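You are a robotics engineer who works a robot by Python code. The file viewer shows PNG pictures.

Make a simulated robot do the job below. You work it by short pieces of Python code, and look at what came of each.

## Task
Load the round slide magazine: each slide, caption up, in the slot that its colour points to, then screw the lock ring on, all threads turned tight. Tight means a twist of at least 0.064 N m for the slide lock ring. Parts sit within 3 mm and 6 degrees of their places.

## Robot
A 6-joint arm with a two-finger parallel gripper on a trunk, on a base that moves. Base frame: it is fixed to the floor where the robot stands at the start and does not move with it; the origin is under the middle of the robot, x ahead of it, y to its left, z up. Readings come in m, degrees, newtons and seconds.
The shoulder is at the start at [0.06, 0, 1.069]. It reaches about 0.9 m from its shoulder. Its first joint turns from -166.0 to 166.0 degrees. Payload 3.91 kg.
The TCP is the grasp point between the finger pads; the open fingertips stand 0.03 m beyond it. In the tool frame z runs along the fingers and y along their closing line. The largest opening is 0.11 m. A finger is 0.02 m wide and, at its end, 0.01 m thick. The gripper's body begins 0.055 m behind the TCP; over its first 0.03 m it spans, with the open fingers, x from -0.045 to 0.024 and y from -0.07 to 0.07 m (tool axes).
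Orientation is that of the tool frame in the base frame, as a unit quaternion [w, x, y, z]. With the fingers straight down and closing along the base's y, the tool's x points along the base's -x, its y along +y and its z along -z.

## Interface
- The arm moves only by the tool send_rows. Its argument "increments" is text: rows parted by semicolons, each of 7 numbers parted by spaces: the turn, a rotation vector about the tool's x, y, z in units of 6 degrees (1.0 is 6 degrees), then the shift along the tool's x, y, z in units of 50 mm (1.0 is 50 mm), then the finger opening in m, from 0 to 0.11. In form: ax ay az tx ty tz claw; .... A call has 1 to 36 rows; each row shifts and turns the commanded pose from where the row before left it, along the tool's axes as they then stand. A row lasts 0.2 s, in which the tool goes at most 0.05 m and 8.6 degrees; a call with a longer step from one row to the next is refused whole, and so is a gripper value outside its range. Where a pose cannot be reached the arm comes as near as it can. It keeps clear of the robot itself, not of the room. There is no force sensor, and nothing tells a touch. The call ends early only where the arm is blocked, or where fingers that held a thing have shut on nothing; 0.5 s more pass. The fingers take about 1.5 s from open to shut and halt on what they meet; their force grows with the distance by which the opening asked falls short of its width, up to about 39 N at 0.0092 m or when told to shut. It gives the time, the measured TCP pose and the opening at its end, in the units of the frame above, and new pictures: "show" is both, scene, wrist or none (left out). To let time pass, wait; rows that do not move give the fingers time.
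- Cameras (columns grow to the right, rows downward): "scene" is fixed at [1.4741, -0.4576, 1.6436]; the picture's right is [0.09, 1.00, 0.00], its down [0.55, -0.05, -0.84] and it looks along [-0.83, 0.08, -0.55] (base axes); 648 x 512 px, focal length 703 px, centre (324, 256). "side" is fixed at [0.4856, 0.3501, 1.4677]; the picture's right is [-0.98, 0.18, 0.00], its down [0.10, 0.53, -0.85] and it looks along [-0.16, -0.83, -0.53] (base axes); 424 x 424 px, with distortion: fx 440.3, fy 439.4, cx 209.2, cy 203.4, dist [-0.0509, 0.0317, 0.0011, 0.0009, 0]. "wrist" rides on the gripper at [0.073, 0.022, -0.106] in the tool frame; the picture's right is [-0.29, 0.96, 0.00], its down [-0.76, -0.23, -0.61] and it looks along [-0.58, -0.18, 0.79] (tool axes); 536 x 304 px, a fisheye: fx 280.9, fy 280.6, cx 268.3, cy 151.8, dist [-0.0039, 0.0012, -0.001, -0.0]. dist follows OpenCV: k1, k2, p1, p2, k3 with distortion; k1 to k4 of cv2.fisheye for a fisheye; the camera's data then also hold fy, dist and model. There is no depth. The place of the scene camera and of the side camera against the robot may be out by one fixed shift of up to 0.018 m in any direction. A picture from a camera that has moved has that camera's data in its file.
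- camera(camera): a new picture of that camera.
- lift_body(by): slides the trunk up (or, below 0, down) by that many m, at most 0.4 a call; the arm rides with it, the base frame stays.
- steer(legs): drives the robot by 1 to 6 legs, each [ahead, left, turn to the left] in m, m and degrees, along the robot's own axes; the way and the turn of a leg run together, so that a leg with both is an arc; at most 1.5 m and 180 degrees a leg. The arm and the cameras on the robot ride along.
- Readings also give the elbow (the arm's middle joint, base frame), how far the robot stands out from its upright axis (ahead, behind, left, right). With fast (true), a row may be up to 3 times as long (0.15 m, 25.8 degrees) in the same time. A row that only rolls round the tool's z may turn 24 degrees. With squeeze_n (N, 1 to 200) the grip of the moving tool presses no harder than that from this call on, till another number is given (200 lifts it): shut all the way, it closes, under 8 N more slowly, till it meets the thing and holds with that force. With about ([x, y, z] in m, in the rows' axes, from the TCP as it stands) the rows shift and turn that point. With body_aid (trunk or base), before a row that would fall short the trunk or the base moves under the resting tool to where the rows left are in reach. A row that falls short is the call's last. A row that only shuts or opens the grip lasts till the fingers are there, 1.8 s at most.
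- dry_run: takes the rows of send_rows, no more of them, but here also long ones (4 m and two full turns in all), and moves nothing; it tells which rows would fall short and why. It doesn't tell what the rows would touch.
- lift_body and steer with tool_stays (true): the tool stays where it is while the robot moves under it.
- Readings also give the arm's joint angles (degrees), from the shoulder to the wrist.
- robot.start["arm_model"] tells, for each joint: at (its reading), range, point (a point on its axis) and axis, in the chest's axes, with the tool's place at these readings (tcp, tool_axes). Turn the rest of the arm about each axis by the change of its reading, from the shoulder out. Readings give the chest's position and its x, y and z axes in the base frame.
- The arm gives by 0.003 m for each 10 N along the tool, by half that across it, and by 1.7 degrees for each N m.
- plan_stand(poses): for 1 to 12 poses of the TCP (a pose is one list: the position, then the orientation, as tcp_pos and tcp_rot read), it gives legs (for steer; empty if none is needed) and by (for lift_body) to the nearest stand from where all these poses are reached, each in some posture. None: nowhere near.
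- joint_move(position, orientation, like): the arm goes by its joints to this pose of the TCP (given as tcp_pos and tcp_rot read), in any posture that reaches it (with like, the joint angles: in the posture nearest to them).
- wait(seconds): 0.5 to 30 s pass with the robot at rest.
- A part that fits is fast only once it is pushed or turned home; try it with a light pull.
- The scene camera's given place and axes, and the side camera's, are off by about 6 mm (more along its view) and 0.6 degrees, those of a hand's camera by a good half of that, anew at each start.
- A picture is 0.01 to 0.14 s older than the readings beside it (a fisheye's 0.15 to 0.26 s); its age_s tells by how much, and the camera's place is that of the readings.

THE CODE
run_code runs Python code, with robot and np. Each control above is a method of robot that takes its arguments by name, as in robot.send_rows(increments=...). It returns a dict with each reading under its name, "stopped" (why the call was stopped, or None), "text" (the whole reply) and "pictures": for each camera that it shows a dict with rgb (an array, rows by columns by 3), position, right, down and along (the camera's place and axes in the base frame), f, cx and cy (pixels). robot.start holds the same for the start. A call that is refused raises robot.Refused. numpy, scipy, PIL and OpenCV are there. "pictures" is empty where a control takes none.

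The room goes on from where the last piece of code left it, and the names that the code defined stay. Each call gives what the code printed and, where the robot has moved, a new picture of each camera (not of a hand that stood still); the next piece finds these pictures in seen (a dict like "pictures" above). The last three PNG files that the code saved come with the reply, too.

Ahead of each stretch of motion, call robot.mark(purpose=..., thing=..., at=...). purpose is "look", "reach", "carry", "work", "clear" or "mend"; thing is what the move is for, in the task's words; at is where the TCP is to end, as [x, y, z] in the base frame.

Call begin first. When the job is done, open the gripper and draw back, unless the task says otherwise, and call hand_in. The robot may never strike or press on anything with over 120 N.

Request:
begin()

```text
The code runs in /workdir/runs/start0.
clock: 0.0
tcp_pos: [0.1267, -0.4012, 1.1606]
tcp_rot: [0.0, 0.001, 1.0, 0.0]
width: 0.1102
joint angles: [80.4, 16.5, 0.0, 78.6, 0.0, 84.9, -80.4]
elbow: [0.0746, -0.0726, 1.425]
trunk travel left (down, up): [-0.509, 0.081]
robot x, y, heading: [-0.0007, 0.0033, 0.2]
stands out: [0.296, 0.296, 0.296, 0.471]
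chest position: [0.0, -0.0002, 1.0681]
chest axes: [[1.0, 0.0, 0.0002], [0.0, 1.0, 0.0003], [-0.0002, -0.0003, 1.0]]
at 0 s; pictures: scene, wrist, side
```

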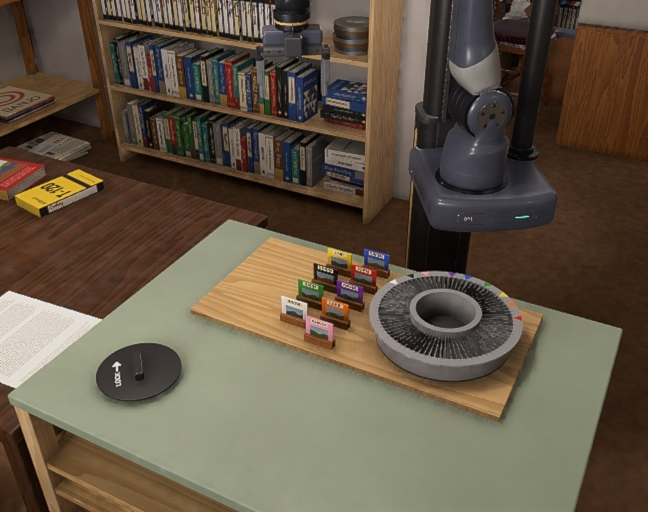

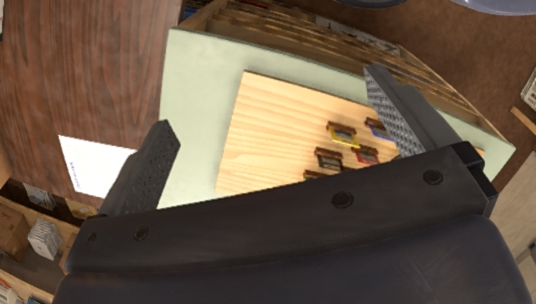

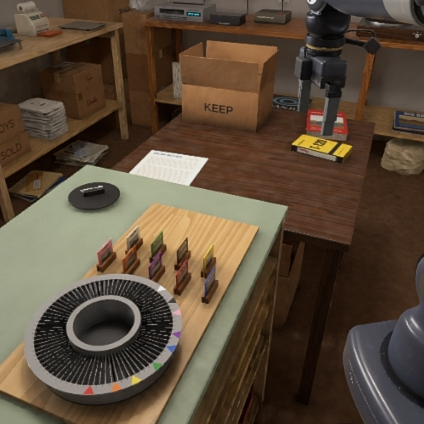

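```python
import cv2, os, json
from PIL import Image
st=robot.start
for k,v in st.items():
    if k!='pictures': print(k, v)
for k,p in st['pictures'].items():
    print(k,{a:(b if a!='rgb' else b.shape) for a,b in p.items()})
def crop(img,x0,y0,x1,y1,s,name):
    im=cv2.resize(np.ascontiguousarray(img[y0:y1,x0:x1]),None,fx=s,fy=s,interpolation=cv2.INTER_CUBIC)
    Image.fromarray(im).save(name)
crop(st['pictures']['scene']['rgb'],265,235,405,360,8,'a.png')
crop(st['pictures']['scene']['rgb'],360,255,535,390,7,'b.png')
crop(st['pictures']['side']['rgb'],10,215,235,415,5,'c.png')
```

```text
stopped None
text clock: 0.0
tcp_pos: [0.1267, -0.4012, 1.1606]
tcp_rot: [0.0, 0.001, 1.0, 0.0]
width: 0.1102
joint angles: [80.4, 16.5, 0.0, 78.6, 0.0, 84.9, -80.4]
elbow: [0.0746, -0.0726, 1.425]
trunk travel left (down, up): [-0.509, 0.081]
robot x, y, heading: [-0.0007, 0.0033, 0.2]
stands out: [0.296, 0.296, 0.296, 0.471]
chest position: [0.0, -0.0002, 1.0681]
chest axes: [[1.0, 0.0, 0.0002], [0.0, 1.0, 0.0003], [-0.0002, -0.0003, 1.0]]
clock 0.0
tcp_pos [0.1267, -0.4012, 1.1606]
tcp_rot [0.0, 0.001, 1.0, 0.0]
width 0.1102
joint angles [80.4, 16.5, 0.0, 78.6, 0.0, 84.9, -80.4]
elbow [0.0746, -0.0726, 1.425]
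trunk travel left (down, up) [-0.509, 0.081]
robot x, y, heading [-0.0007, 0.0033, 0.2]
stands out [0.296, 0.296, 0.296, 0.471]
chest position [0.0, -0.0002, 1.0681]
chest axes [[1.0, 0.0, 0.0002], [0.0, 1.0, 0.0003], [-0.0002, -0.0003, 1.0]]
arm_model {'at': [80.44, 16.47, 0.0, 78.6, 0.0, 84.94, -80.44], 'range': [[-164.0, 164.0], [-84.0, 118.0], [0.0, 0.0], [2.0, 152.0], [-164.0, 164.0], [-115.0, 115.0], [-172.0, 172.0]], 'point': [[0.0601, 0.0003, -0.1655], [0.0602, 0.0004, 0.0002], [0.0653, -0.0301, 0.1049], [0.0726, -0.0729, 0.3577], [0.0899, -0.1759, 0.3184], [0.1277, -0.4004, 0.2983], [0.1277, -0.4004, 0.2283]], 'axis': [[-0.0002, -0.0003, -1.0], [0.9861, 0.166, -0.0002], [0.0, 0.0, 0.0], [0.9861, 0.166, -0.0002], [0.1654, -0.9823, -0.0879], [0.9861, 0.166, -0.0003], [-0.0002, -0.0002, -1.0]], 'slides': [False, False, False, False, False, False, False], 'tcp': [0.1277, -0.4004, 0.0933], 'tool_axes': [[-1.0, 0.0, 0.0002], [0.0, 1.0, -0.0002], [-0.0002, -0.0002, -1.0]]}
scene {'position': array([ 1.4741, -0.4576,  1.6436]), 'right': array([0.0898, 0.996 , 0.    ]), 'down': array([ 0.5451, -0.0492, -0.8369]), 'along': array([-0.8335,  0.0752, -0.5473]), 'f': 703.4, 'cx': 324.0, 'cy': 256.0, 'age_s': 0.086, 'rgb': (512, 648, 3)}
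wrist {'position': array([ 0.0536, -0.3786,  1.2667]), 'right': array([2.905e-01, 9.569e-01, 1.000e-04]), 'down': array([ 0.759 , -0.2306,  0.6088]), 'along': array([ 0.5827, -0.1768, -0.7933]), 'f': 280.9, 'cx': 268.3, 'cy': 151.8, 'fy': 280.6, 'dist': array([-0.0039,  0.0012, -0.001 , -0.    ]), 'model': 'fisheye', 'age_s': 0.228, 'rgb': (304, 536, 3)}
side {'position': array([0.4856, 0.3501, 1.4677]), 'right': array([-0.9828,  0.1846,  0.    ]), 'down': array([ 0.0986,  0.525 , -0.8454]), 'along': array([-0.156 , -0.8309, -0.5342]), 'f': 440.3, 'cx': 209.2, 'cy': 203.4, 'fy': 439.4, 'dist': array([-0.0509,  0.0317,  0.0011,  0.0009,  0.    ]), 'model': 'radial', 'age_s': 0.077, 'rgb': (424, 424, 3)}
at 0 s; pictures: a.png, b.png, c.png
```

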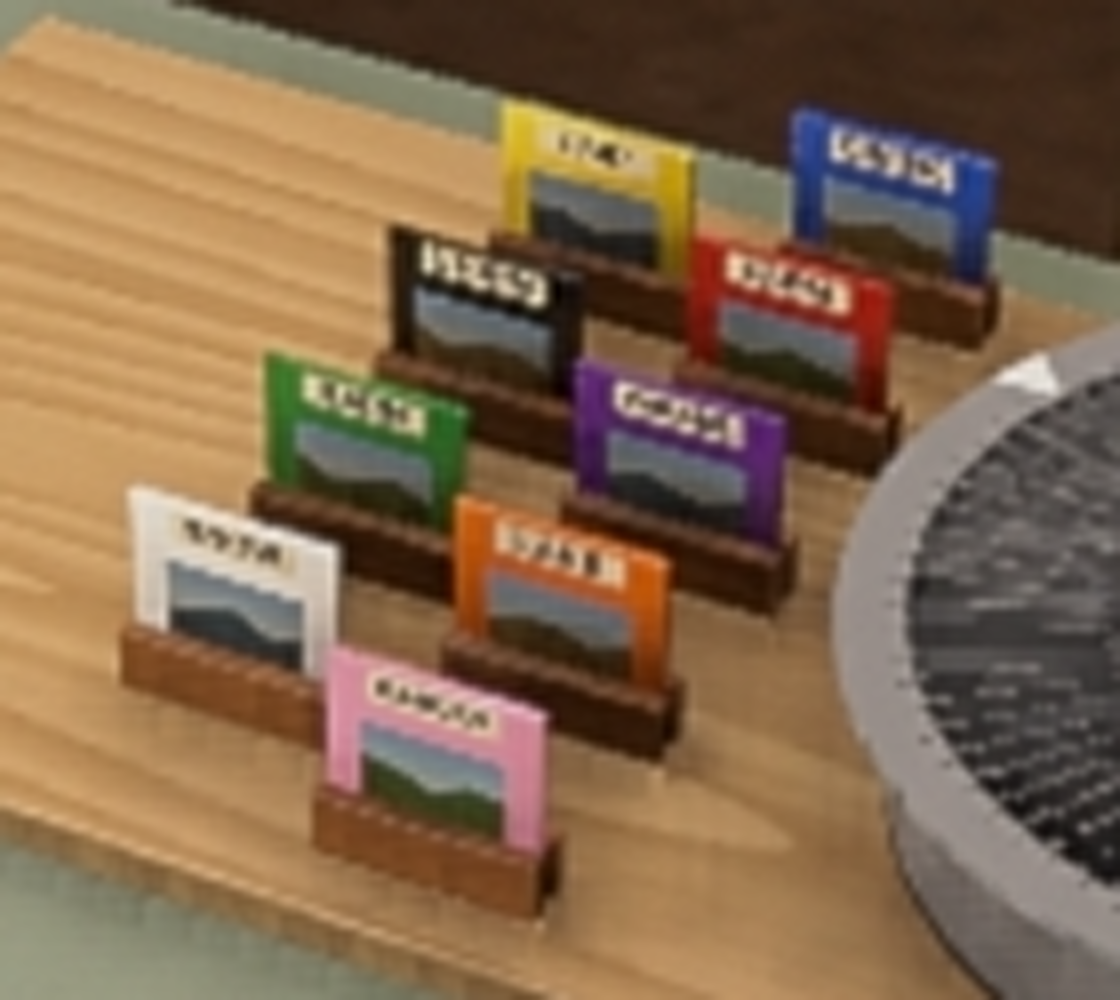

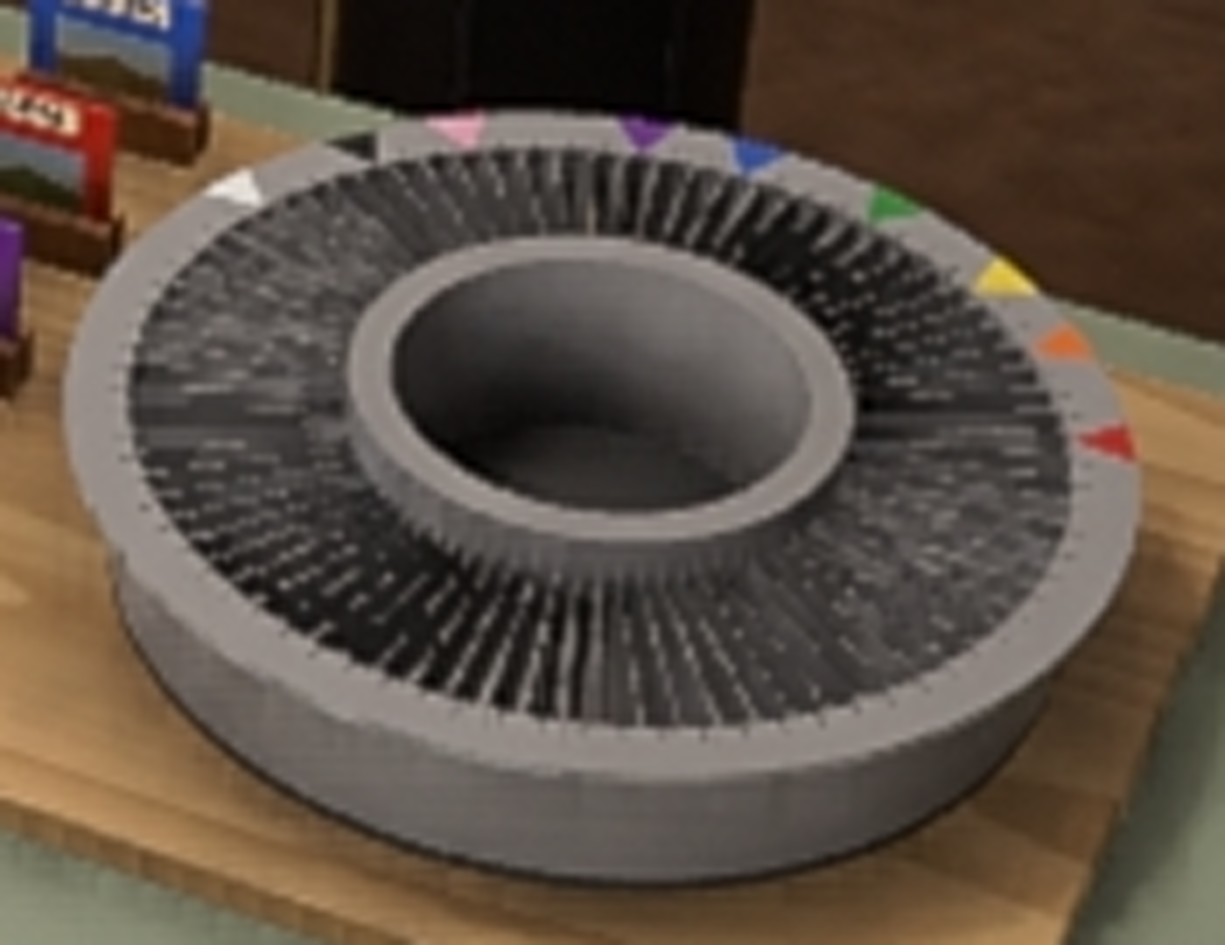

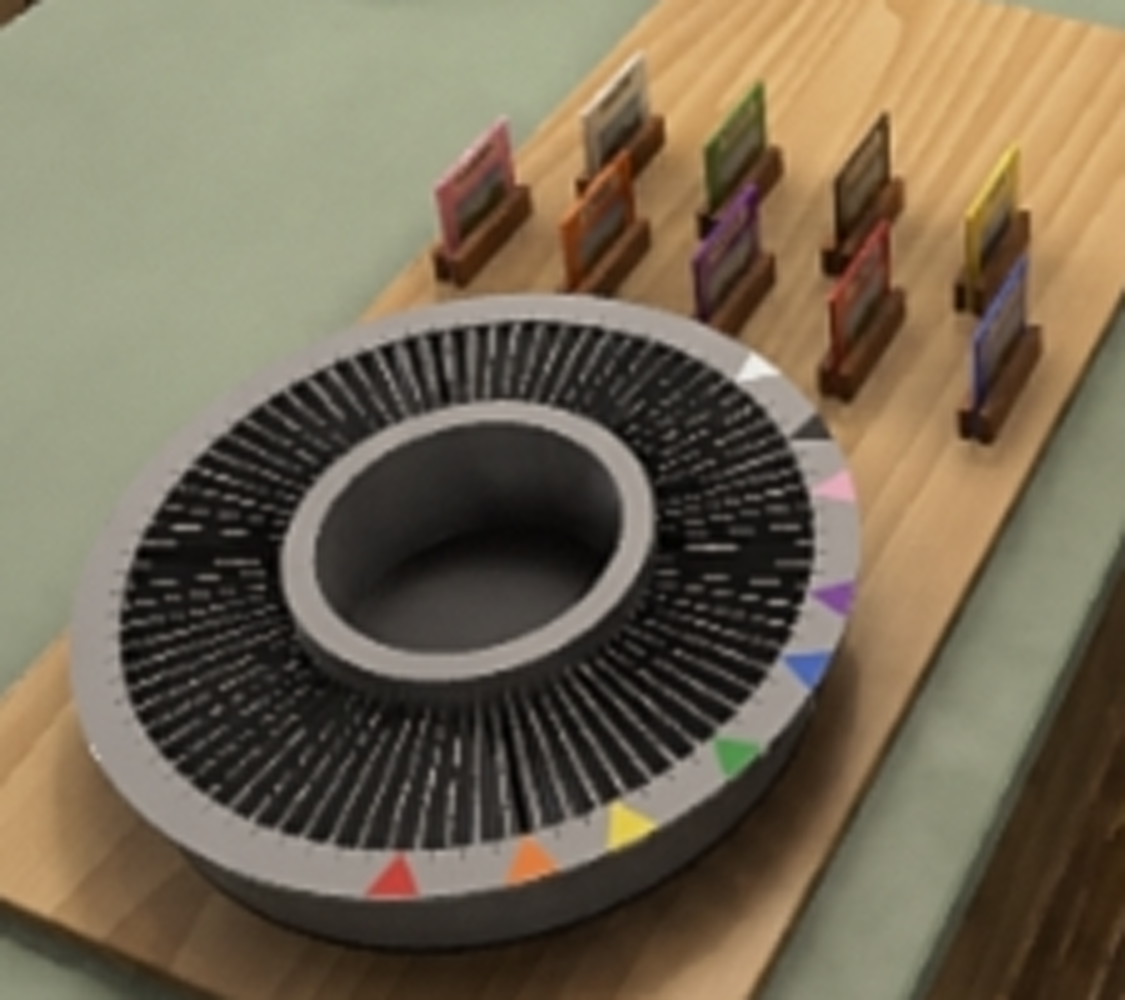

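```python
from scipy.spatial.transform import Rotation as Rot
from scipy.optimize import least_squares
def camR(c): 
    M=np.array([c['right'],c['down'],c['along']],float)
    u,s,vt=np.linalg.svd(M); return u@vt
def proj(c,P):
    P=np.atleast_2d(np.asarray(P,float)); q=(P-np.asarray(c['position']))@camR(c).T
    fx=c['f']; fy=c.get('fy',fx); m=c.get('model')
    if m=='fisheye':
        r=np.hypot(q[:,0],q[:,1]); th=np.arctan2(r,q[:,2]); k=c['dist']
        td=th*(1+k[0]*th**2+k[1]*th**4+k[2]*th**6+k[3]*th**8)
        x=td*q[:,0]/np.maximum(r,1e-12); y=td*q[:,1]/np.maximum(r,1e-12)
    else:
        x=q[:,0]/q[:,2]; y=q[:,1]/q[:,2]
        if m=='radial':
            k1,k2,p1,p2,k3=c['dist']; r2=x*x+y*y; d=1+k1*r2+k2*r2**2+k3*r2**3
            x,y=x*d+2*p1*x*y+p2*(r2+2*x*x), y*d+p1*(r2+2*y*y)+2*p2*x*y
    return np.stack([fx*x+c['cx'],fy*y+c['cy']],1)
def ray(c,uv):
    uv=np.atleast_2d(np.asarray(uv,float)); fx=c['f']; fy=c.get('fy',fx); m=c.get('model')
    K=np.array([[fx,0,c['cx']],[0,fy,c['cy']],[0,0,1]])
    x=(uv[:,0]-c['cx'])/fx; y=(uv[:,1]-c['cy'])/fy
    if m=='fisheye':
        td=np.hypot(x,y); th=td.copy(); k=c['dist']
        for i in range(10): th=td/(1+k[0]*th**2+k[1]*th**4+k[2]*th**6+k[3]*th**8)
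        q=np.stack([np.sin(th)*x/np.maximum(td,1e-12),np.sin(th)*y/np.maximum(td,1e-12),np.cos(th)],1)
    else:
        if m=='radial':
            p=cv2.undistortPoints(uv.reshape(-1,1,2),K,np.array(c['dist'])).reshape(-1,2); x,y=p[:,0],p[:,1]
        q=np.stack([x,y,np.ones_like(x)],1); q/=np.linalg.norm(q,axis=1)[:,None]
    return q@camR(c)
def onz(c,uv,z):
    d=ray(c,uv); o=np.asarray(c['position']); return o+d*((z-o[2])/d[:,2])[:,None]
def tri(obs):
    A=np.zeros((3,3));b=np.zeros(3)
    for c,uv in obs:
        d=ray(c,uv)[0]; M=np.eye(3)-np.outer(d,d); A+=M; b+=M@np.asarray(c['position'])
    P=np.linalg.solve(A,b)
    return P,[np.round(proj(c,P)[0]-np.array(uv),2) for c,uv in obs]
np.set_printoptions(precision=4,suppress=True,linewidth=160)
P0=st['pictures']
ims={k:[P0[k]['rgb']] for k in P0}
for i in range(5):
    for k in ['scene','side','wrist']:
        r=robot.camera(camera=k); ims[k].append(r['pictures'][k]['rgb'])
print(r['text'])
for k in ims:
    a=np.array(ims[k],float); print(k,a.std(0).mean())
avg0={k:np.array(ims[k],float).mean(0).round().astype(np.uint8) for k in ims}
crop(avg0['scene'],85,330,195,415,10,'a.png')
crop(avg0['side'],60,170,130,220,14,'b.png')
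crop(avg0['wrist'],200,50,440,200,5,'c.png')
```

```text
taken
scene 0.6628448342786127
wrist 3.603220077461664
side 0.6629164556150495
at 0 s; pictures: a.png, b.png, c.png
```

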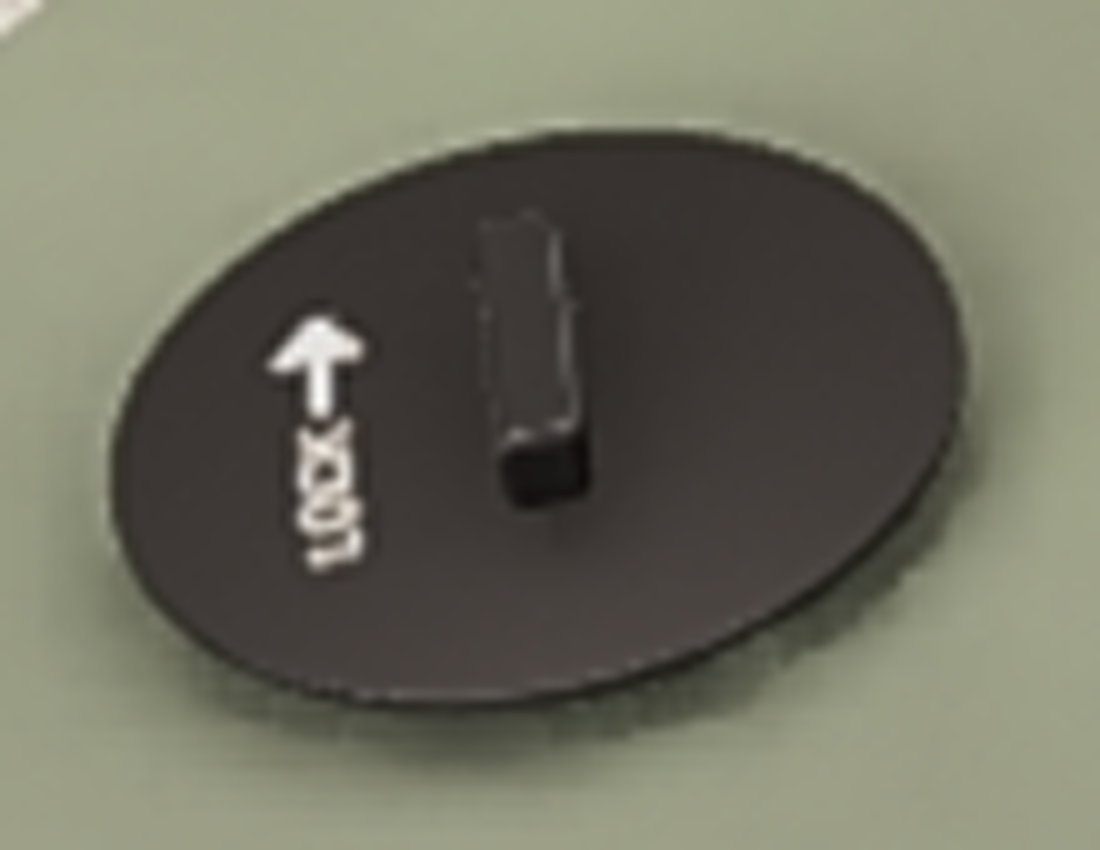

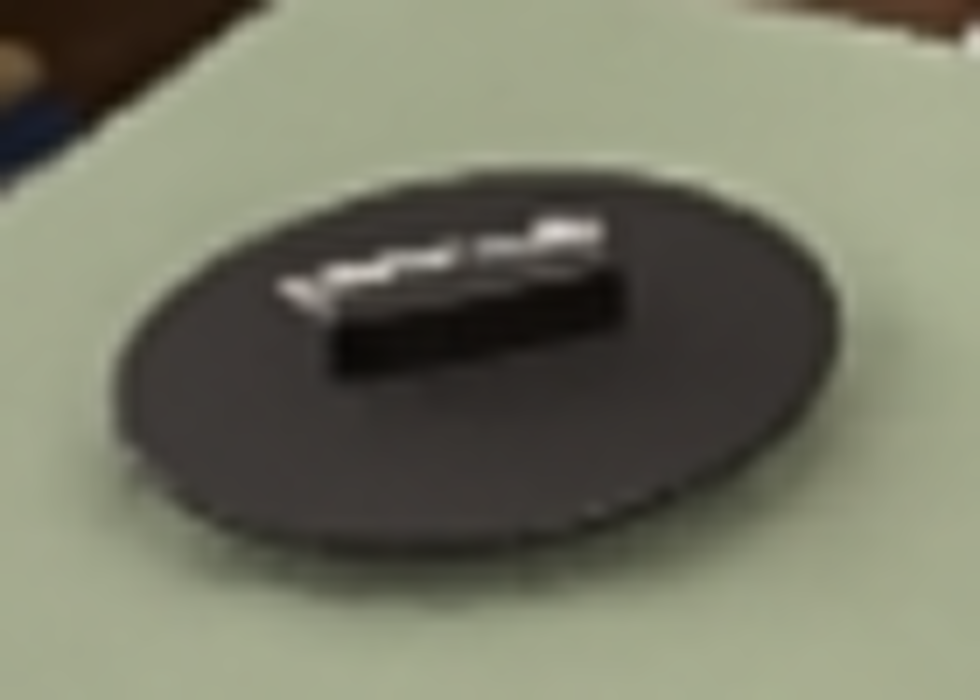

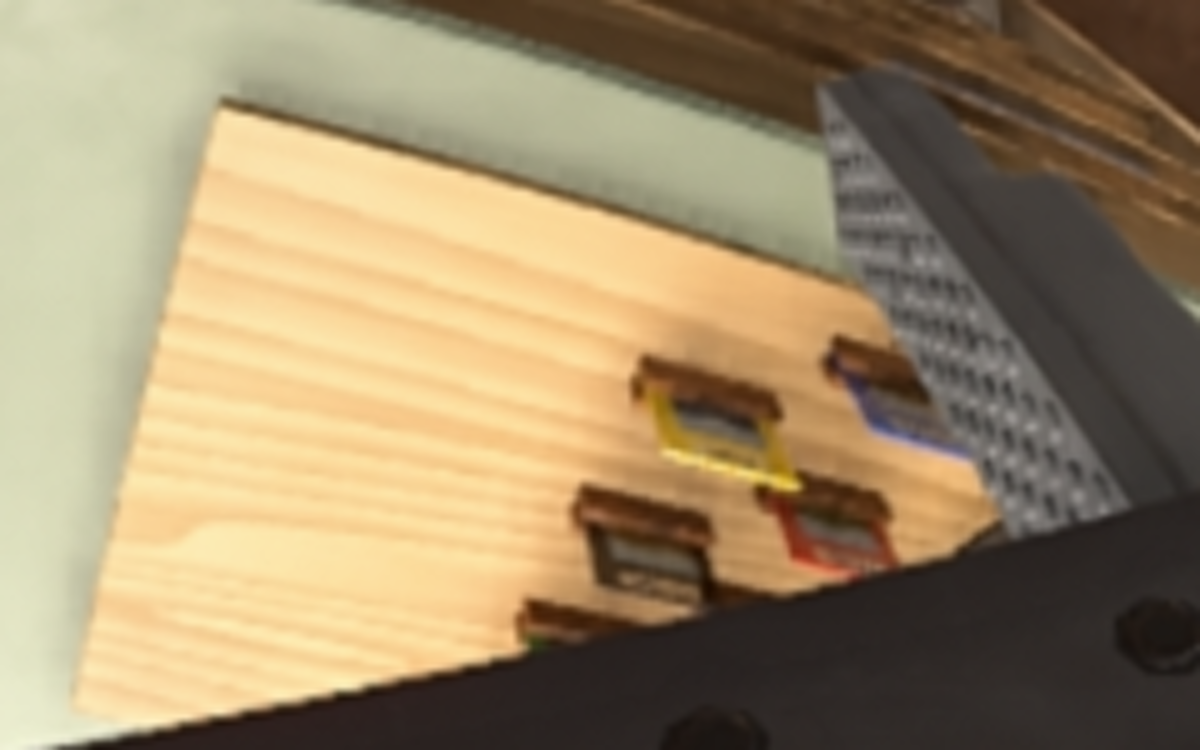

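```python
def un(x0,y0,s): return lambda X,Y:(x0+(X+.5)/s-.5,y0+(Y+.5)/s-.5)
ua=un(265,235,8); ub=un(360,255,7); uc=un(10,215,5)
SC={k:v for k,v in P0['scene'].items() if k!='rgb'}; SD={k:v for k,v in P0['side'].items() if k!='rgb'}; W0={k:v for k,v in P0['wrist'].items() if k!='rgb'}
sl_sc=dict(yellow=[(503,100),(695,150)],blue=[(795,108),(997,160)],black=[(390,228),(583,278)],red=[(695,232),(893,287)],green=[(266,354),(468,408)],purple=[(577,360),(785,416)],white=[(130,487),(338,545)],orange=[(458,498),(670,558)],pink=[(330,648),(548,712)])
sl_sd=dict(pink=[(505,118),(436,193)],white=[(641,54),(583,118)],orange=[(627,153),(564,224)],green=[(761,83),(706,148)],purple=[(752,186),(696,256)],black=[(886,114),(836,183)],red=[(886,221),(831,300)],yellow=[(1016,147),(969,221)],blue=[(1025,260),(977,343)])
for k in sl_sc:
    pp=[tri([(SC,ua(*sl_sc[k][i])),(SD,uc(*sl_sd[k][i]))]) for i in range(2)]
    d=pp[1][0]-pp[0][0]
    print(k,(pp[0][0]+pp[1][0])/2,np.linalg.norm(d).round(4),np.degrees(np.arctan2(d[1],d[0])).round(1),pp[0][1],pp[1][1])
ar_sc=dict(white=(263,203),black=(376,162),pink=(472,148),purple=(645,152),blue=(745,177),green=(872,222),yellow=(975,290),orange=(1033,352),red=(1077,440))
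ar_sd=dict(white=(737,377),black=(791,436),pink=(815,492),purple=(812,597),blue=(783,660),green=(712,742),yellow=(614,802),orange=(530,836),red=(402,855))
AP={}
for k in ar_sc:
    p,e=tri([(SC,ub(*ar_sc[k])),(SD,uc(*ar_sd[k]))]); AP[k]=p; print(k,p,e)
A=np.array(list(AP.values()))
r=least_squares(lambda x:np.hypot(A[:,0]-x[0],A[:,1]-x[1])-x[2],[.5,-.2,.1]); print(r.x,r.fun)
ang=np.degrees(np.arctan2(A[:,1]-r.x[1],A[:,0]-r.x[0]))%360; print(ang,np.diff(ang)/4.5)
crop(avg0['scene'],180,205,330,330,8,'a.png')
crop(avg0['side'],135,170,300,270,7,'b.png')
crop(avg0['scene'],240,0,350,130,8,'c.png')
```

```text
yellow [ 0.3598 -0.327   0.9217] 0.0507 58.0 [array([0.4 , 0.67]), array([ 0.3 , -0.67])] [array([0.49, 0.77]), array([ 0.38, -0.81])]
blue [ 0.3696 -0.2576  0.9218] 0.0512 58.6 [array([0.49, 0.76]), array([ 0.38, -0.83])] [array([0.29, 0.41]), array([ 0.23, -0.47])]
black [ 0.4086 -0.3589  0.921 ] 0.0496 58.4 [array([0.1 , 0.17]), array([ 0.07, -0.16])] [array([0.2 , 0.31]), array([ 0.15, -0.31])]
red [ 0.4189 -0.2891  0.9219] 0.0497 57.6 [array([0.17, 0.26]), array([ 0.13, -0.27])] [array([0.17, 0.23]), array([ 0.13, -0.25])]
green [ 0.4576 -0.39    0.9216] 0.0504 58.4 [array([0.18, 0.29]), array([ 0.12, -0.26])] [array([0.15, 0.22]), array([ 0.1 , -0.21])]
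purple [ 0.4672 -0.3211  0.9223] 0.0496 58.8 [array([0.32, 0.48]), array([ 0.23, -0.47])] [array([-0.1 , -0.14]), array([-0.08,  0.15])]
white [ 0.506  -0.4216  0.9215] 0.0504 59.1 [array([0.42, 0.67]), array([ 0.28, -0.57])] [array([0.46, 0.68]), array([ 0.31, -0.61])]
orange [ 0.5155 -0.352   0.9215] 0.0501 58.4 [array([0.26, 0.39]), array([ 0.18, -0.36])] [array([0.17, 0.23]), array([ 0.12, -0.22])]
pink [ 0.5648 -0.3829  0.9213] 0.0509 58.7 [array([0.01, 0.02]), array([ 0.01, -0.02])] [array([0.44, 0.58]), array([ 0.3 , -0.53])]
white [ 0.4703 -0.2366  0.9184] [array([-0.06, -0.07]), array([-0.04,  0.08])]
black [ 0.4544 -0.2044  0.918 ] [array([-0.05, -0.07]), array([-0.04,  0.08])]
pink [ 0.4491 -0.178   0.917 ] [array([-0., -0.]), array([-0.  ,  0.01])]
purple [ 0.4551 -0.1337  0.9167] [array([0.13, 0.15]), array([ 0.11, -0.21])]
blue [ 0.4671 -0.1106  0.916 ] [array([0.02, 0.03]), array([ 0.02, -0.04])]
green [ 0.4909 -0.0838  0.9167] [array([0.22, 0.21]), array([ 0.18, -0.33])]
yellow [ 0.5211 -0.0669  0.9171] [array([-0.08, -0.08]), array([-0.07,  0.12])]
orange [ 0.5456 -0.0601  0.9162] [array([-0.24, -0.21]), array([-0.21,  0.35])]
red [ 0.5814 -0.0603  0.9166] [array([-0.05, -0.04]), array([-0.04,  0.06])]
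[ 0.5615 -0.1712  0.1124] [-0.0001 -0.0002  0.0002  0.0005 -0.0001 -0.     -0.0005 -0.0001  0.0003]
[215.6109 197.1781 183.4345 160.5385 147.2925 128.9323 111.1891  98.135   79.8395] [-4.0962 -3.0542 -5.088  -2.9436 -4.0801 -3.9429 -2.9009 -4.0656]
at 0 s; pictures: a.png, b.png, c.png
```

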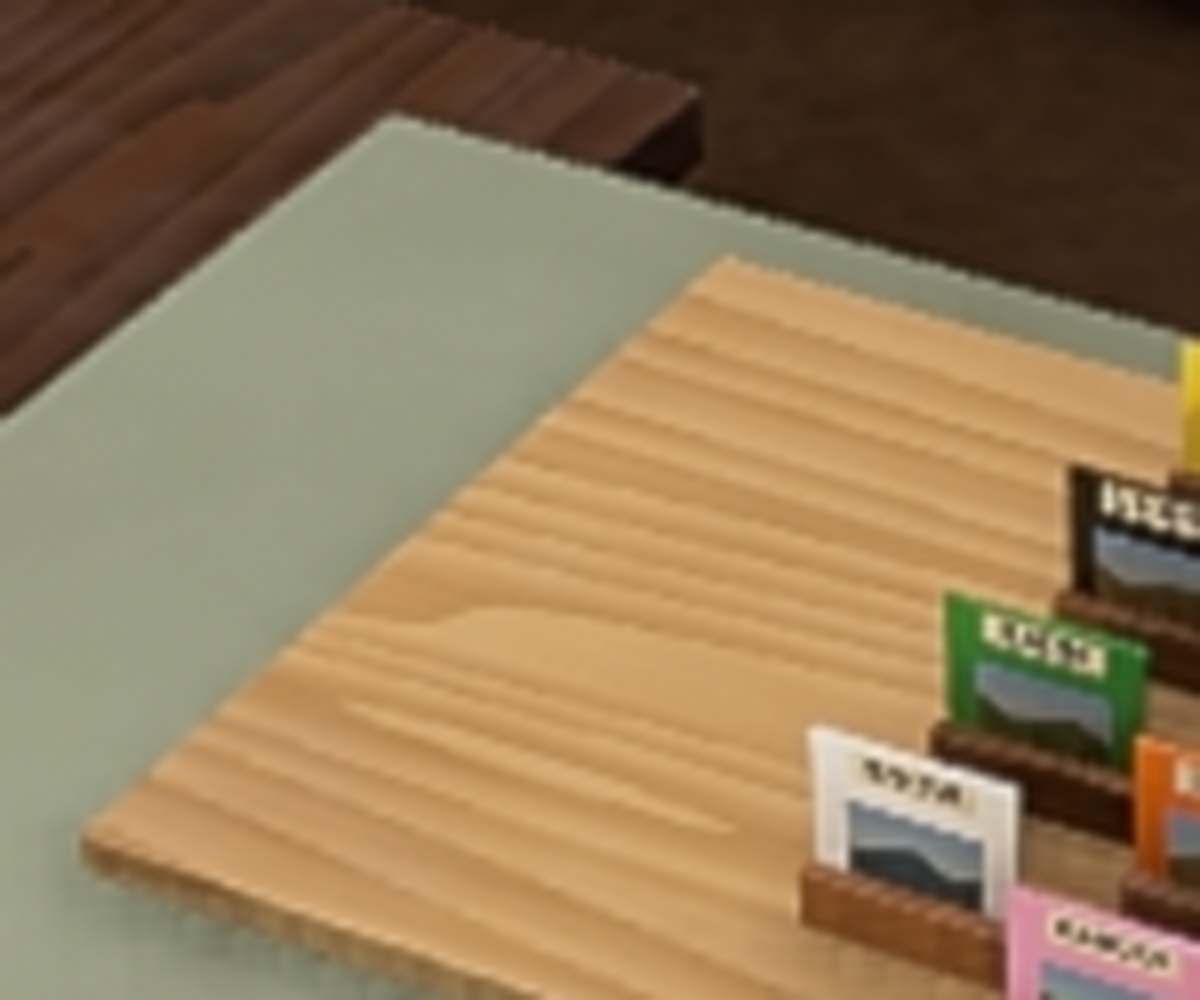

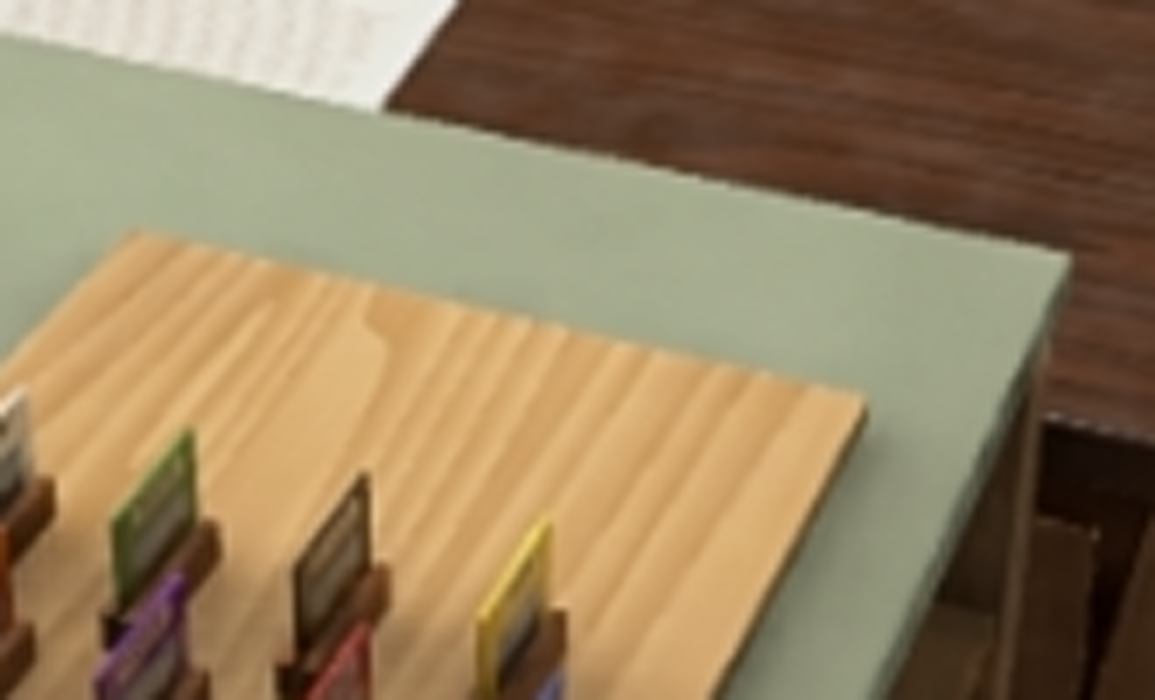

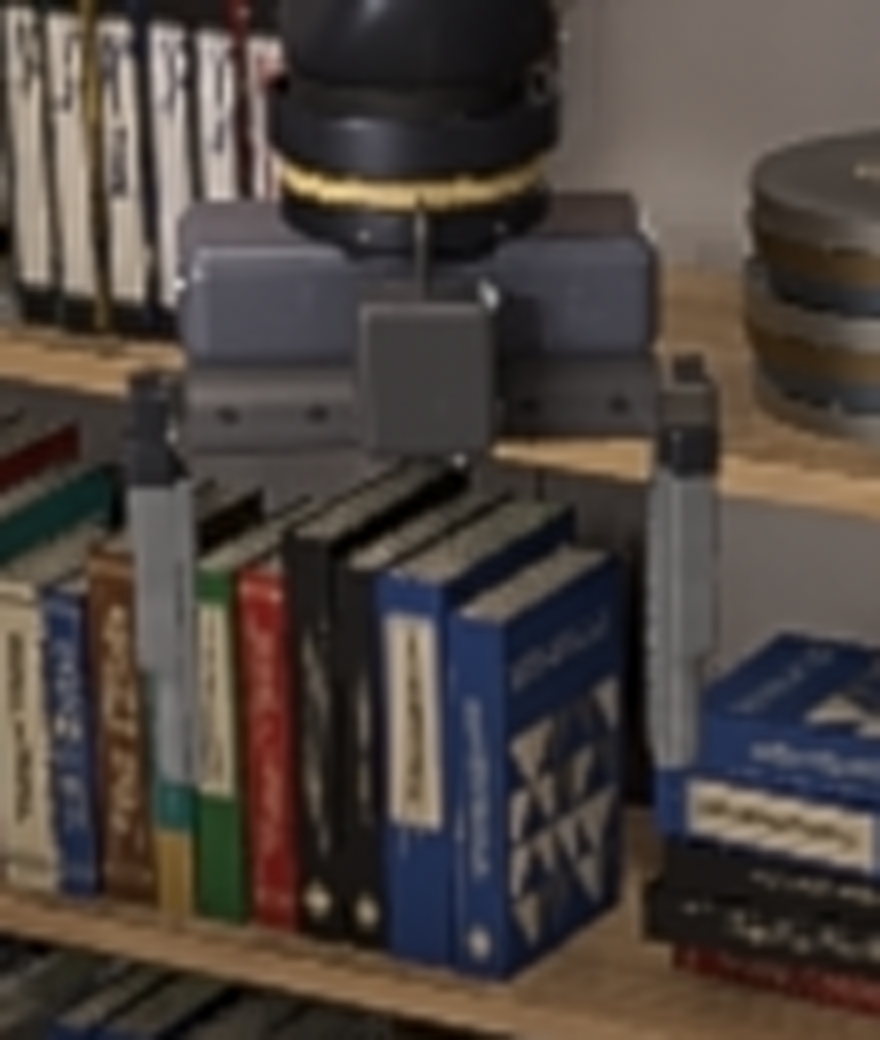

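```python
u1=un(180,205,8);u2=un(135,170,7);uw=un(200,50,5)
feat={'bNear':(u1(727,257),u2(865,397),uw(221,103)),'bFar':(u1(82,834),u2(134,231),uw(73,706)),'tab':(u1(393,114),u2(1071,256),None)}
for k,(a,b,c) in feat.items():
    p,e=tri([(SC,a),(SD,b)]); print(k,p,e,proj(W0,p),c, None if c is None else onz(W0,c,p[2]))
def Rq(q): return Rot.from_quat([q[1],q[2],q[3],q[0]]).as_matrix()
def over(img,c,lines,x0,y0,x1,y1,s,name=None,pts=None):
    im=cv2.resize(np.ascontiguousarray(img[y0:y1,x0:x1]),None,fx=s,fy=s,interpolation=cv2.INTER_CUBIC)
    for L in lines:
        col=(0,255,0)
        if isinstance(L,tuple): L,col=L
        p=(proj(c,L)-[x0,y0]+.5)*s-.5
        if len(p)==1: cv2.circle(im,tuple((p[0]*16).round().astype(int)),3*16,col,1,cv2.LINE_AA,4)
        else: cv2.polylines(im,[(p*16).round().astype(np.int32)],False,col,1,cv2.LINE_AA,4)
    if name: Image.fromarray(im).save(name)
    return im
def fingers(p,R,w):
    out=[]
    for s in (-1,1):
        b=np.array([[-.01,s*w/2,.03],[.01,s*w/2,.03],[.01,s*(w/2+.01),.03],[-.01,s*(w/2+.01),.03],[-.01,s*w/2,.03]])
        out.append(b@R.T+p)
        for q in b[:4]: out.append(np.array([q,q-[0,0,.015],q-[0,0,.03]])@R.T+p)
    return out
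p0=np.array(st['tcp_pos']);R0=Rq(st['tcp_rot'])
over(avg0['scene'],SC,fingers(p0,R0,.11),240,0,350,130,8,'a.png')
over(avg0['side'],SD,fingers(p0,R0,.11),275,20,395,150,8,'b.png')
over(avg0['wrist'],W0,fingers(p0,R0,.11),80,20,480,240,3,'c.png');
```

```text
bNear [ 0.2174 -0.4564  0.8727] [array([0.11, 0.22]), array([ 0.09, -0.2 ])] [[250.7371  88.0883]] (243.8, 70.2) [[ 0.1863 -0.4568  0.8727]]
bFar [ 0.4495 -0.6075  0.8714] [array([0.03, 0.05]), array([ 0.02, -0.03])] [[219.4045 204.6286]] (214.2, 190.8) [[ 0.4076 -0.6007  0.8714]]
tab [ 0.1125 -0.5464  0.8598] [array([0.11, 0.23]), array([ 0.08, -0.2 ])] [[173.4997  43.3637]] None None
at 0 s; pictures: a.png, b.png, c.png
```

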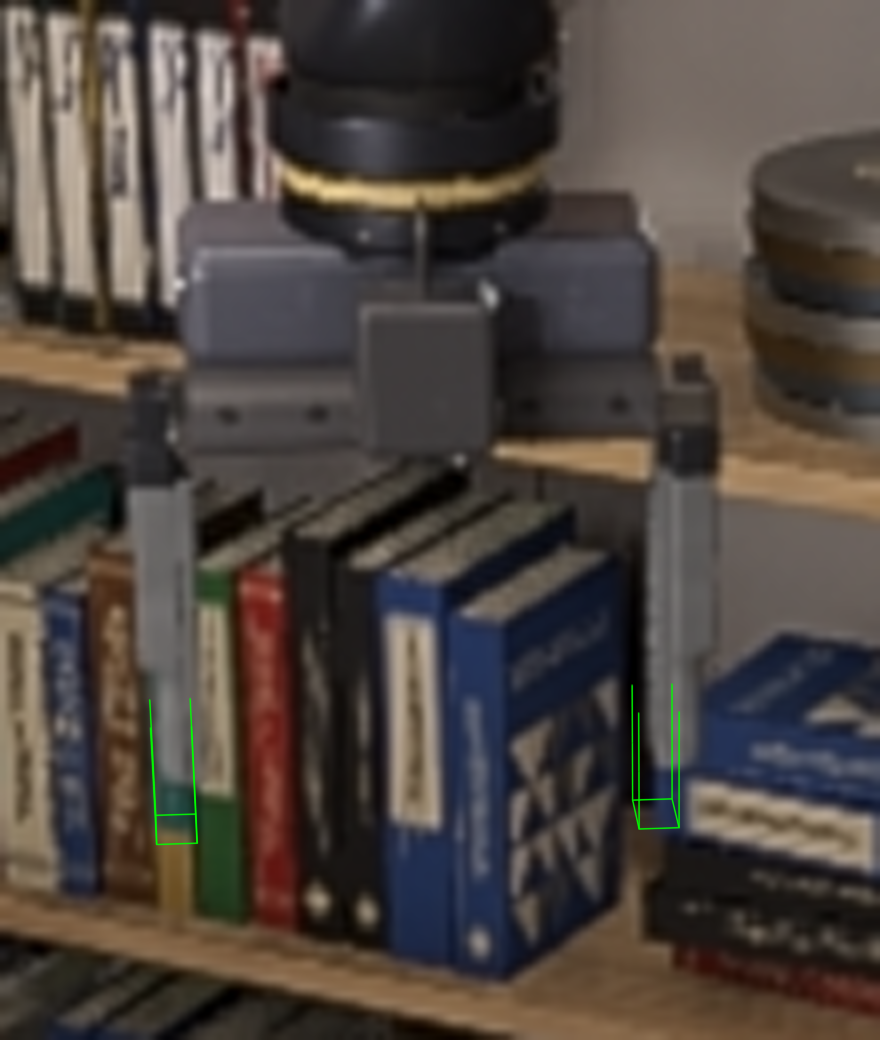

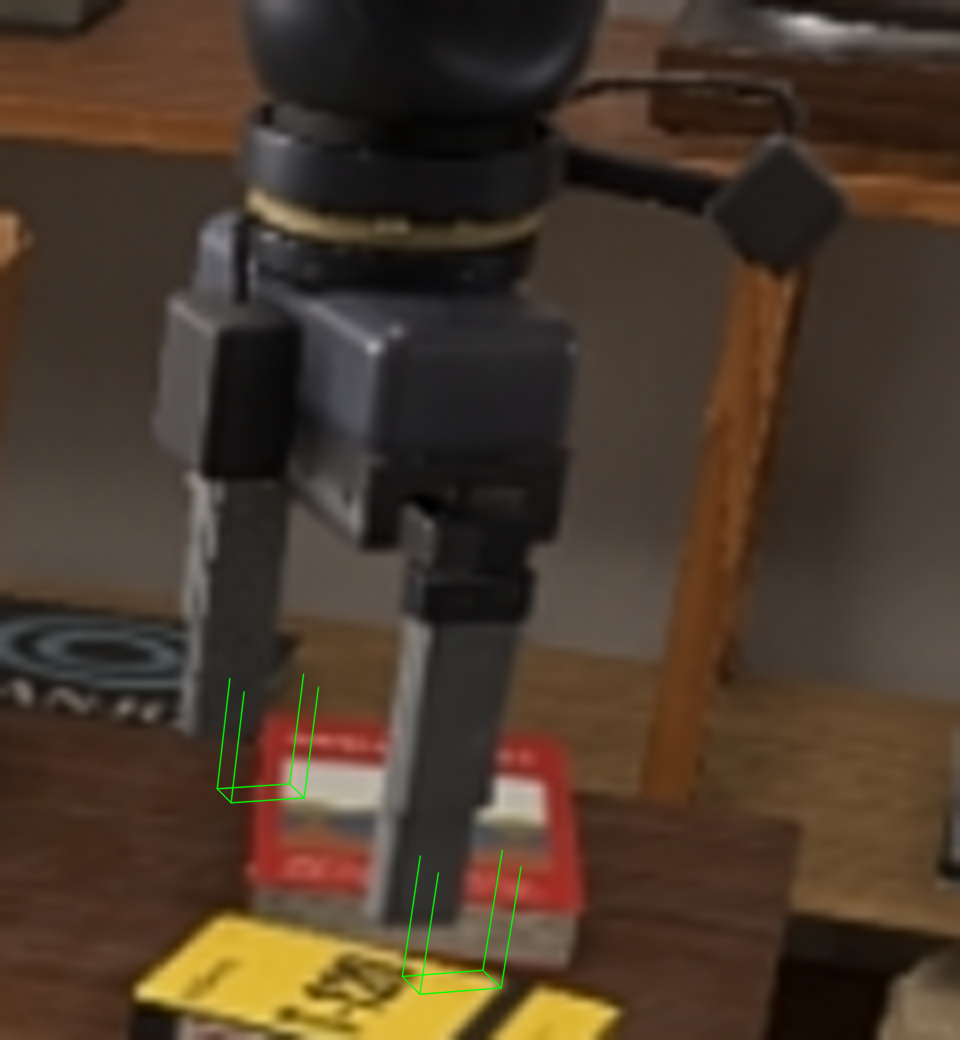

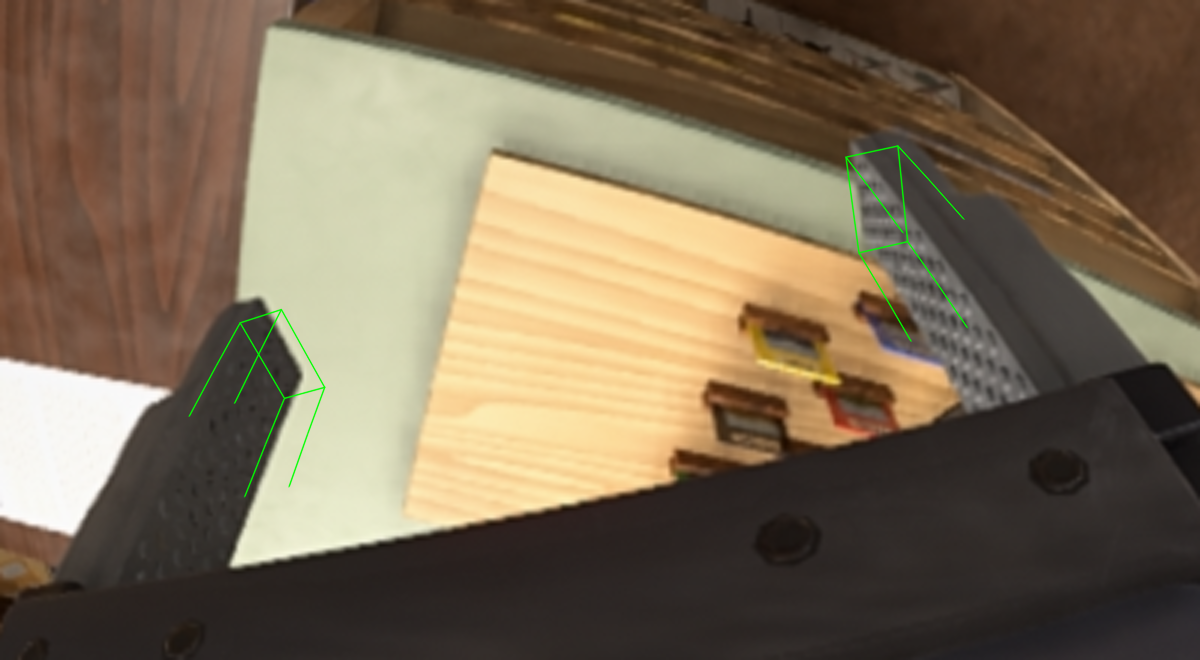

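```python
from scipy.ndimage import map_coordinates, gaussian_filter
def circ(cx,cy,z,r,n=181,a0=0,a1=360):
    a=np.radians(np.linspace(a0,a1,n)); return np.stack([cx+r*np.cos(a),cy+r*np.sin(a),np.full(n,z)],1)
def fitcirc(obs,x0):
    def f(x):
        return np.concatenate([np.hypot(*(onz(c,uv,x[2])[:,:2]-x[:2]).T)-x[3] for c,uv in obs])
    r=least_squares(f,x0); return r.x,r.fun.std()
hub_o=[(SC,[ub(*p) for p in [(347,372),(590,236),(857,405),(620,541),(420,268),(780,292),(790,503),(430,487)]]),(SD,[uc(*p) for p in [(281,565),(500,400),(655,520),(430,684),(350,455),(610,438),(580,630),(320,650)]])]
hub_i=[(SC,[ub(*p) for p in [(391,372),(590,257),(812,400),(620,513),(450,462),(770,474)]]),(SD,[uc(*p) for p in [(315,560),(500,421),(622,520),(440,653),(370,470),(560,612)]])]
rim_o=[(SC,[ub(*p) for p in [(63,400),(1140,480),(640,779),(560,112),(250,670),(1000,690),(150,235),(900,198)]]),(SD,[uc(*p) for p in [(74,650),(860,540),(520,294),(380,898),(250,385),(700,803),(170,830)]])]
rim_i=[(SC,[ub(*p) for p in [(130,400),(1072,470),(640,728),(560,148),(280,622),(950,655)]]),(SD,[uc(*p) for p in [(121,640),(814,540),(520,320),(390,850),(260,408),(680,760)]])]
for n,o in dict(hub_o=hub_o,hub_i=hub_i,rim_o=rim_o,rim_i=rim_i).items(): print(n,fitcirc(o,[.56,-.17,.92,.06]))
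ur=un(85,330,10); us=un(60,170,14)
ring=[(SC,[ur(*p) for p in [(110,480),(620,130),(966,370),(450,697),(300,222),(860,190),(800,600),(200,640)]]),(SD,[us(*p) for p in [(114,400),(560,168),(840,325),(420,538),(280,230),(750,215),(700,470)]])]
print('ring',fitcirc(ring,[.6,-.7,.88,.07]))
for a,b in [((580,425),(331,325)),((548,212),(625,268)),((588,492),(333,382))]:
    print(tri([(SC,ur(*a)),(SD,us(*b))]))
print(onz(SC,[ur(500,440),ur(580,425),ur(548,212),ur(474,224)],0.896))
# stands
print(tri([(SC,ua(540,918)),(SD,uc(438,277))]),tri([(SC,ua(543,857)),(SD,uc(433,250))]))
```

```text
hub_o (array([ 0.5622, -0.1715,  0.9268,  0.0597]), np.float64(0.0009496059684229675))
hub_i (array([ 0.5617, -0.172 ,  0.9268,  0.0494]), np.float64(0.000815947040520316))
rim_o (array([ 0.5608, -0.1724,  0.9157,  0.127 ]), np.float64(0.001418860062434116))
rim_i (array([ 0.5616, -0.1724,  0.9166,  0.1116]), np.float64(0.0005904678902922825))
ring (array([ 0.6027, -0.679 ,  0.8704,  0.067 ]), np.float64(0.0009627655286372313))
(array([ 0.6264, -0.6674,  0.8854]), [array([0.11, 0.19]), array([ 0.06, -0.12])])
(array([ 0.5731, -0.6793,  0.8846]), [array([0.03, 0.04]), array([ 0.01, -0.03])])
(array([ 0.6279, -0.6678,  0.8729]), [array([0.07, 0.12]), array([ 0.04, -0.07])])
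[[ 0.6401 -0.6766  0.896 ]
 [ 0.6377 -0.6647  0.896 ]
 [ 0.5865 -0.6761  0.896 ]
 [ 0.5884 -0.6875  0.896 ]]
(array([ 0.5846, -0.3643,  0.8739]), [array([-0.22, -0.28]), array([-0.15,  0.25])]) (array([ 0.5842, -0.3634,  0.8894]), [array([-0.04, -0.05]), array([-0.02,  0.04])])
at 0 s; pictures: none, as the robot has not moved
```

```python
Mp=R0.T@(W0['position']-p0); MR=camR(W0)@R0   # mount
print(Mp,MR)
def adj(c,d):
    R=camR(c)@Rot.from_rotvec(d[:3]).as_matrix().T
    o=dict(c); o.update(position=np.asarray(c['position'])+d[3:6],right=R[0],down=R[1],along=R[2]); return o
WM=dict(W0); WM.update(position=Mp,right=MR[0],down=MR[1],along=MR[2])
def wcam(wm,p,R):
    o=dict(wm); o.update(position=p+R@wm['position'],right=R@wm['right'],down=R@wm['down'],along=R@wm['along']); return o
uf=un(80,20,3); ug=un(240,0,8); uh=un(275,20,8)
names=['bNear','bFar','tab']+[k+str(i) for k in sl_sc for i in range(2)]+['a'+k for k in ar_sc]
ob=[]
for k,(a,b,c) in feat.items():
    ob+=[('sc',k,a),('sd',k,b)]
    if c: ob.append(('w',k,c))
ob.append(('w','tab',uf(270,26)))
ob+=[('w','yellow0',uw(665,453)),('w','yellow1',uw(800,487)),('w','blue0',uw(872,427)),('w','black0',uw(597,580)),('w','red0',uw(794,559))]
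for k in sl_sc:
    for i in range(2): ob+=[('sc',k+str(i),ua(*sl_sc[k][i])),('sd',k+str(i),uc(*sl_sd[k][i]))]
    ob+=[('sc','a'+k,ub(*ar_sc[k])),('sd','a'+k,uc(*ar_sd[k]))]
tob=[('w',[.01,-.055,.03],uf(260,298)),('w',[-.01,-.055,.03],uf(302,377)),('w',[.01,.055,.03],uf(849,141)),
     ('sc',[-.01,-.06,.03],ug(178,783)),('sc',[-.01,.06,.03],ug(675,768)),
     ('sd',[0,.065,.03],uh(420,925)),('sd',[0,-.055,.03],uh(222,740))]
X0=np.array([tri([({'sc':SC,'sd':SD}[c],uv) for c,n,uv in ob if n==k and c!='w'])[0] for k in names])
def f(x):
    sh=x[18:21]; z3=np.zeros(3)
    cams=dict(sc=adj(SC,x[0:6]+np.r_[z3,sh]),sd=adj(SD,x[6:12]+np.r_[z3,sh]),w=wcam(adj(WM,x[12:18]),p0,R0))
    X=dict(zip(names,x[21:].reshape(-1,3)))
    r=[(proj(cams[c],X[n])[0]-uv)/.5 for c,n,uv in ob]+[(proj(cams[c],p0+R0@np.array(q))[0]-uv)/1. for c,q,uv in tob]
    r+=[x[0:3]/.008,x[3:6]/.005,x[6:9]/.008,x[9:12]/.005,x[12:15]/.005,x[15:18]/.003,sh/.01]
    zs=np.array([X[k+str(i)][2] for k in sl_sc for i in range(2)]); za=np.array([X['a'+k][2] for k in sl_sc])
    r+=[(zs-zs.mean())/.0002,(za-za.mean())/.0002,[(X['bNear'][2]-X['bFar'][2])/.0002]]
    return np.concatenate(r)
r=least_squares(f,np.r_[np.zeros(21),X0.ravel()],x_scale=.001)
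print(r.x[:21].reshape(-1,3),r.cost)
X1=dict(zip(names,r.x[21:].reshape(-1,3)))
for k in names: print(k,X1[k])
for o,e in zip(ob+tob,r.fun.reshape(-1)[:2*len(ob+tob)].reshape(-1,2)):
    if o[0]=='w' or not isinstance(o[1],str): print(o[:2],e)
cal1=r.x[:21].copy()
```

```text
[ 0.0731  0.0225 -0.1061] [[-0.2886  0.9574 -0.0001]
 [-0.7595 -0.229  -0.6089]
 [-0.583  -0.1756  0.7933]]
[[-0.0013 -0.0007 -0.0004]
 [-0.002  -0.0014 -0.0043]
 [ 0.0039  0.0025 -0.0054]
 [ 0.0002  0.0011  0.0006]
 [ 0.0021 -0.0056 -0.0064]
 [-0.0042  0.0005  0.0043]
 [-0.0074 -0.0014 -0.0146]] 27.196088456113138
bNear [ 0.2008 -0.4606  0.8486]
bFar [ 0.4354 -0.6116  0.8486]
tab [ 0.0972 -0.5501  0.8372]
yellow0 [ 0.3338 -0.352   0.9   ]
yellow1 [ 0.3607 -0.309   0.9   ]
blue0 [ 0.3436 -0.2824  0.9   ]
blue1 [ 0.3703 -0.2388  0.9   ]
black0 [ 0.3826 -0.3832  0.8999]
black1 [ 0.4092 -0.341   0.9   ]
red0 [ 0.3929 -0.3136  0.9   ]
red1 [ 0.4199 -0.2714  0.9   ]
green0 [ 0.4321 -0.4148  0.9   ]
green1 [ 0.4583 -0.3721  0.9   ]
purple0 [ 0.4421 -0.3457  0.9   ]
purple1 [ 0.4676 -0.3035  0.9001]
white0 [ 0.4807 -0.4469  0.9   ]
white1 [ 0.5066 -0.4038  0.9   ]
orange0 [ 0.4905 -0.3767  0.9   ]
orange1 [ 0.5167 -0.3342  0.9   ]
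pink0 [ 0.5398 -0.4082  0.9   ]
pink1 [ 0.5664 -0.3648  0.9   ]
awhite [ 0.4581 -0.2401  0.8955]
ablack [ 0.4424 -0.2076  0.8955]
apink [ 0.4375 -0.1809  0.8954]
apurple [ 0.4439 -0.1364  0.8954]
ablue [ 0.4561 -0.1131  0.8954]
agreen [ 0.4802 -0.0864  0.8954]
ayellow [ 0.5105 -0.0697  0.8954]
aorange [ 0.5354 -0.0627  0.8954]
ared [ 0.5715 -0.0631  0.8954]
('w', 'bNear') [0.0682 0.5322]
('w', 'bFar') [-0.5009  0.6723]
('w', 'tab') [-0.2303 -0.448 ]
('w', 'yellow0') [ 0.1395 -0.7473]
('w', 'yellow1') [ 0.1042 -0.6329]
('w', 'blue0') [-0.0289  0.0027]
('w', 'black0') [0.2953 0.8936]
('w', 'red0') [0.3537 0.1058]
('w', [0.01, -0.055, 0.03]) [ 0.1335 -0.2859]
('w', [-0.01, -0.055, 0.03]) [1.1218 0.2837]
('w', [0.01, 0.055, 0.03]) [-1.1769 -0.0019]
('sc', [-0.01, -0.06, 0.03]) [ 0.9208 -0.5066]
('sc', [-0.01, 0.06, 0.03]) [-0.1516 -0.6329]
('sd', [0, 0.065, 0.03]) [-0.3872  0.1   ]
('sd', [0, -0.055, 0.03]) [ 0.3554 -0.1133]
at 0 s; pictures: none, as the robot has not moved
```

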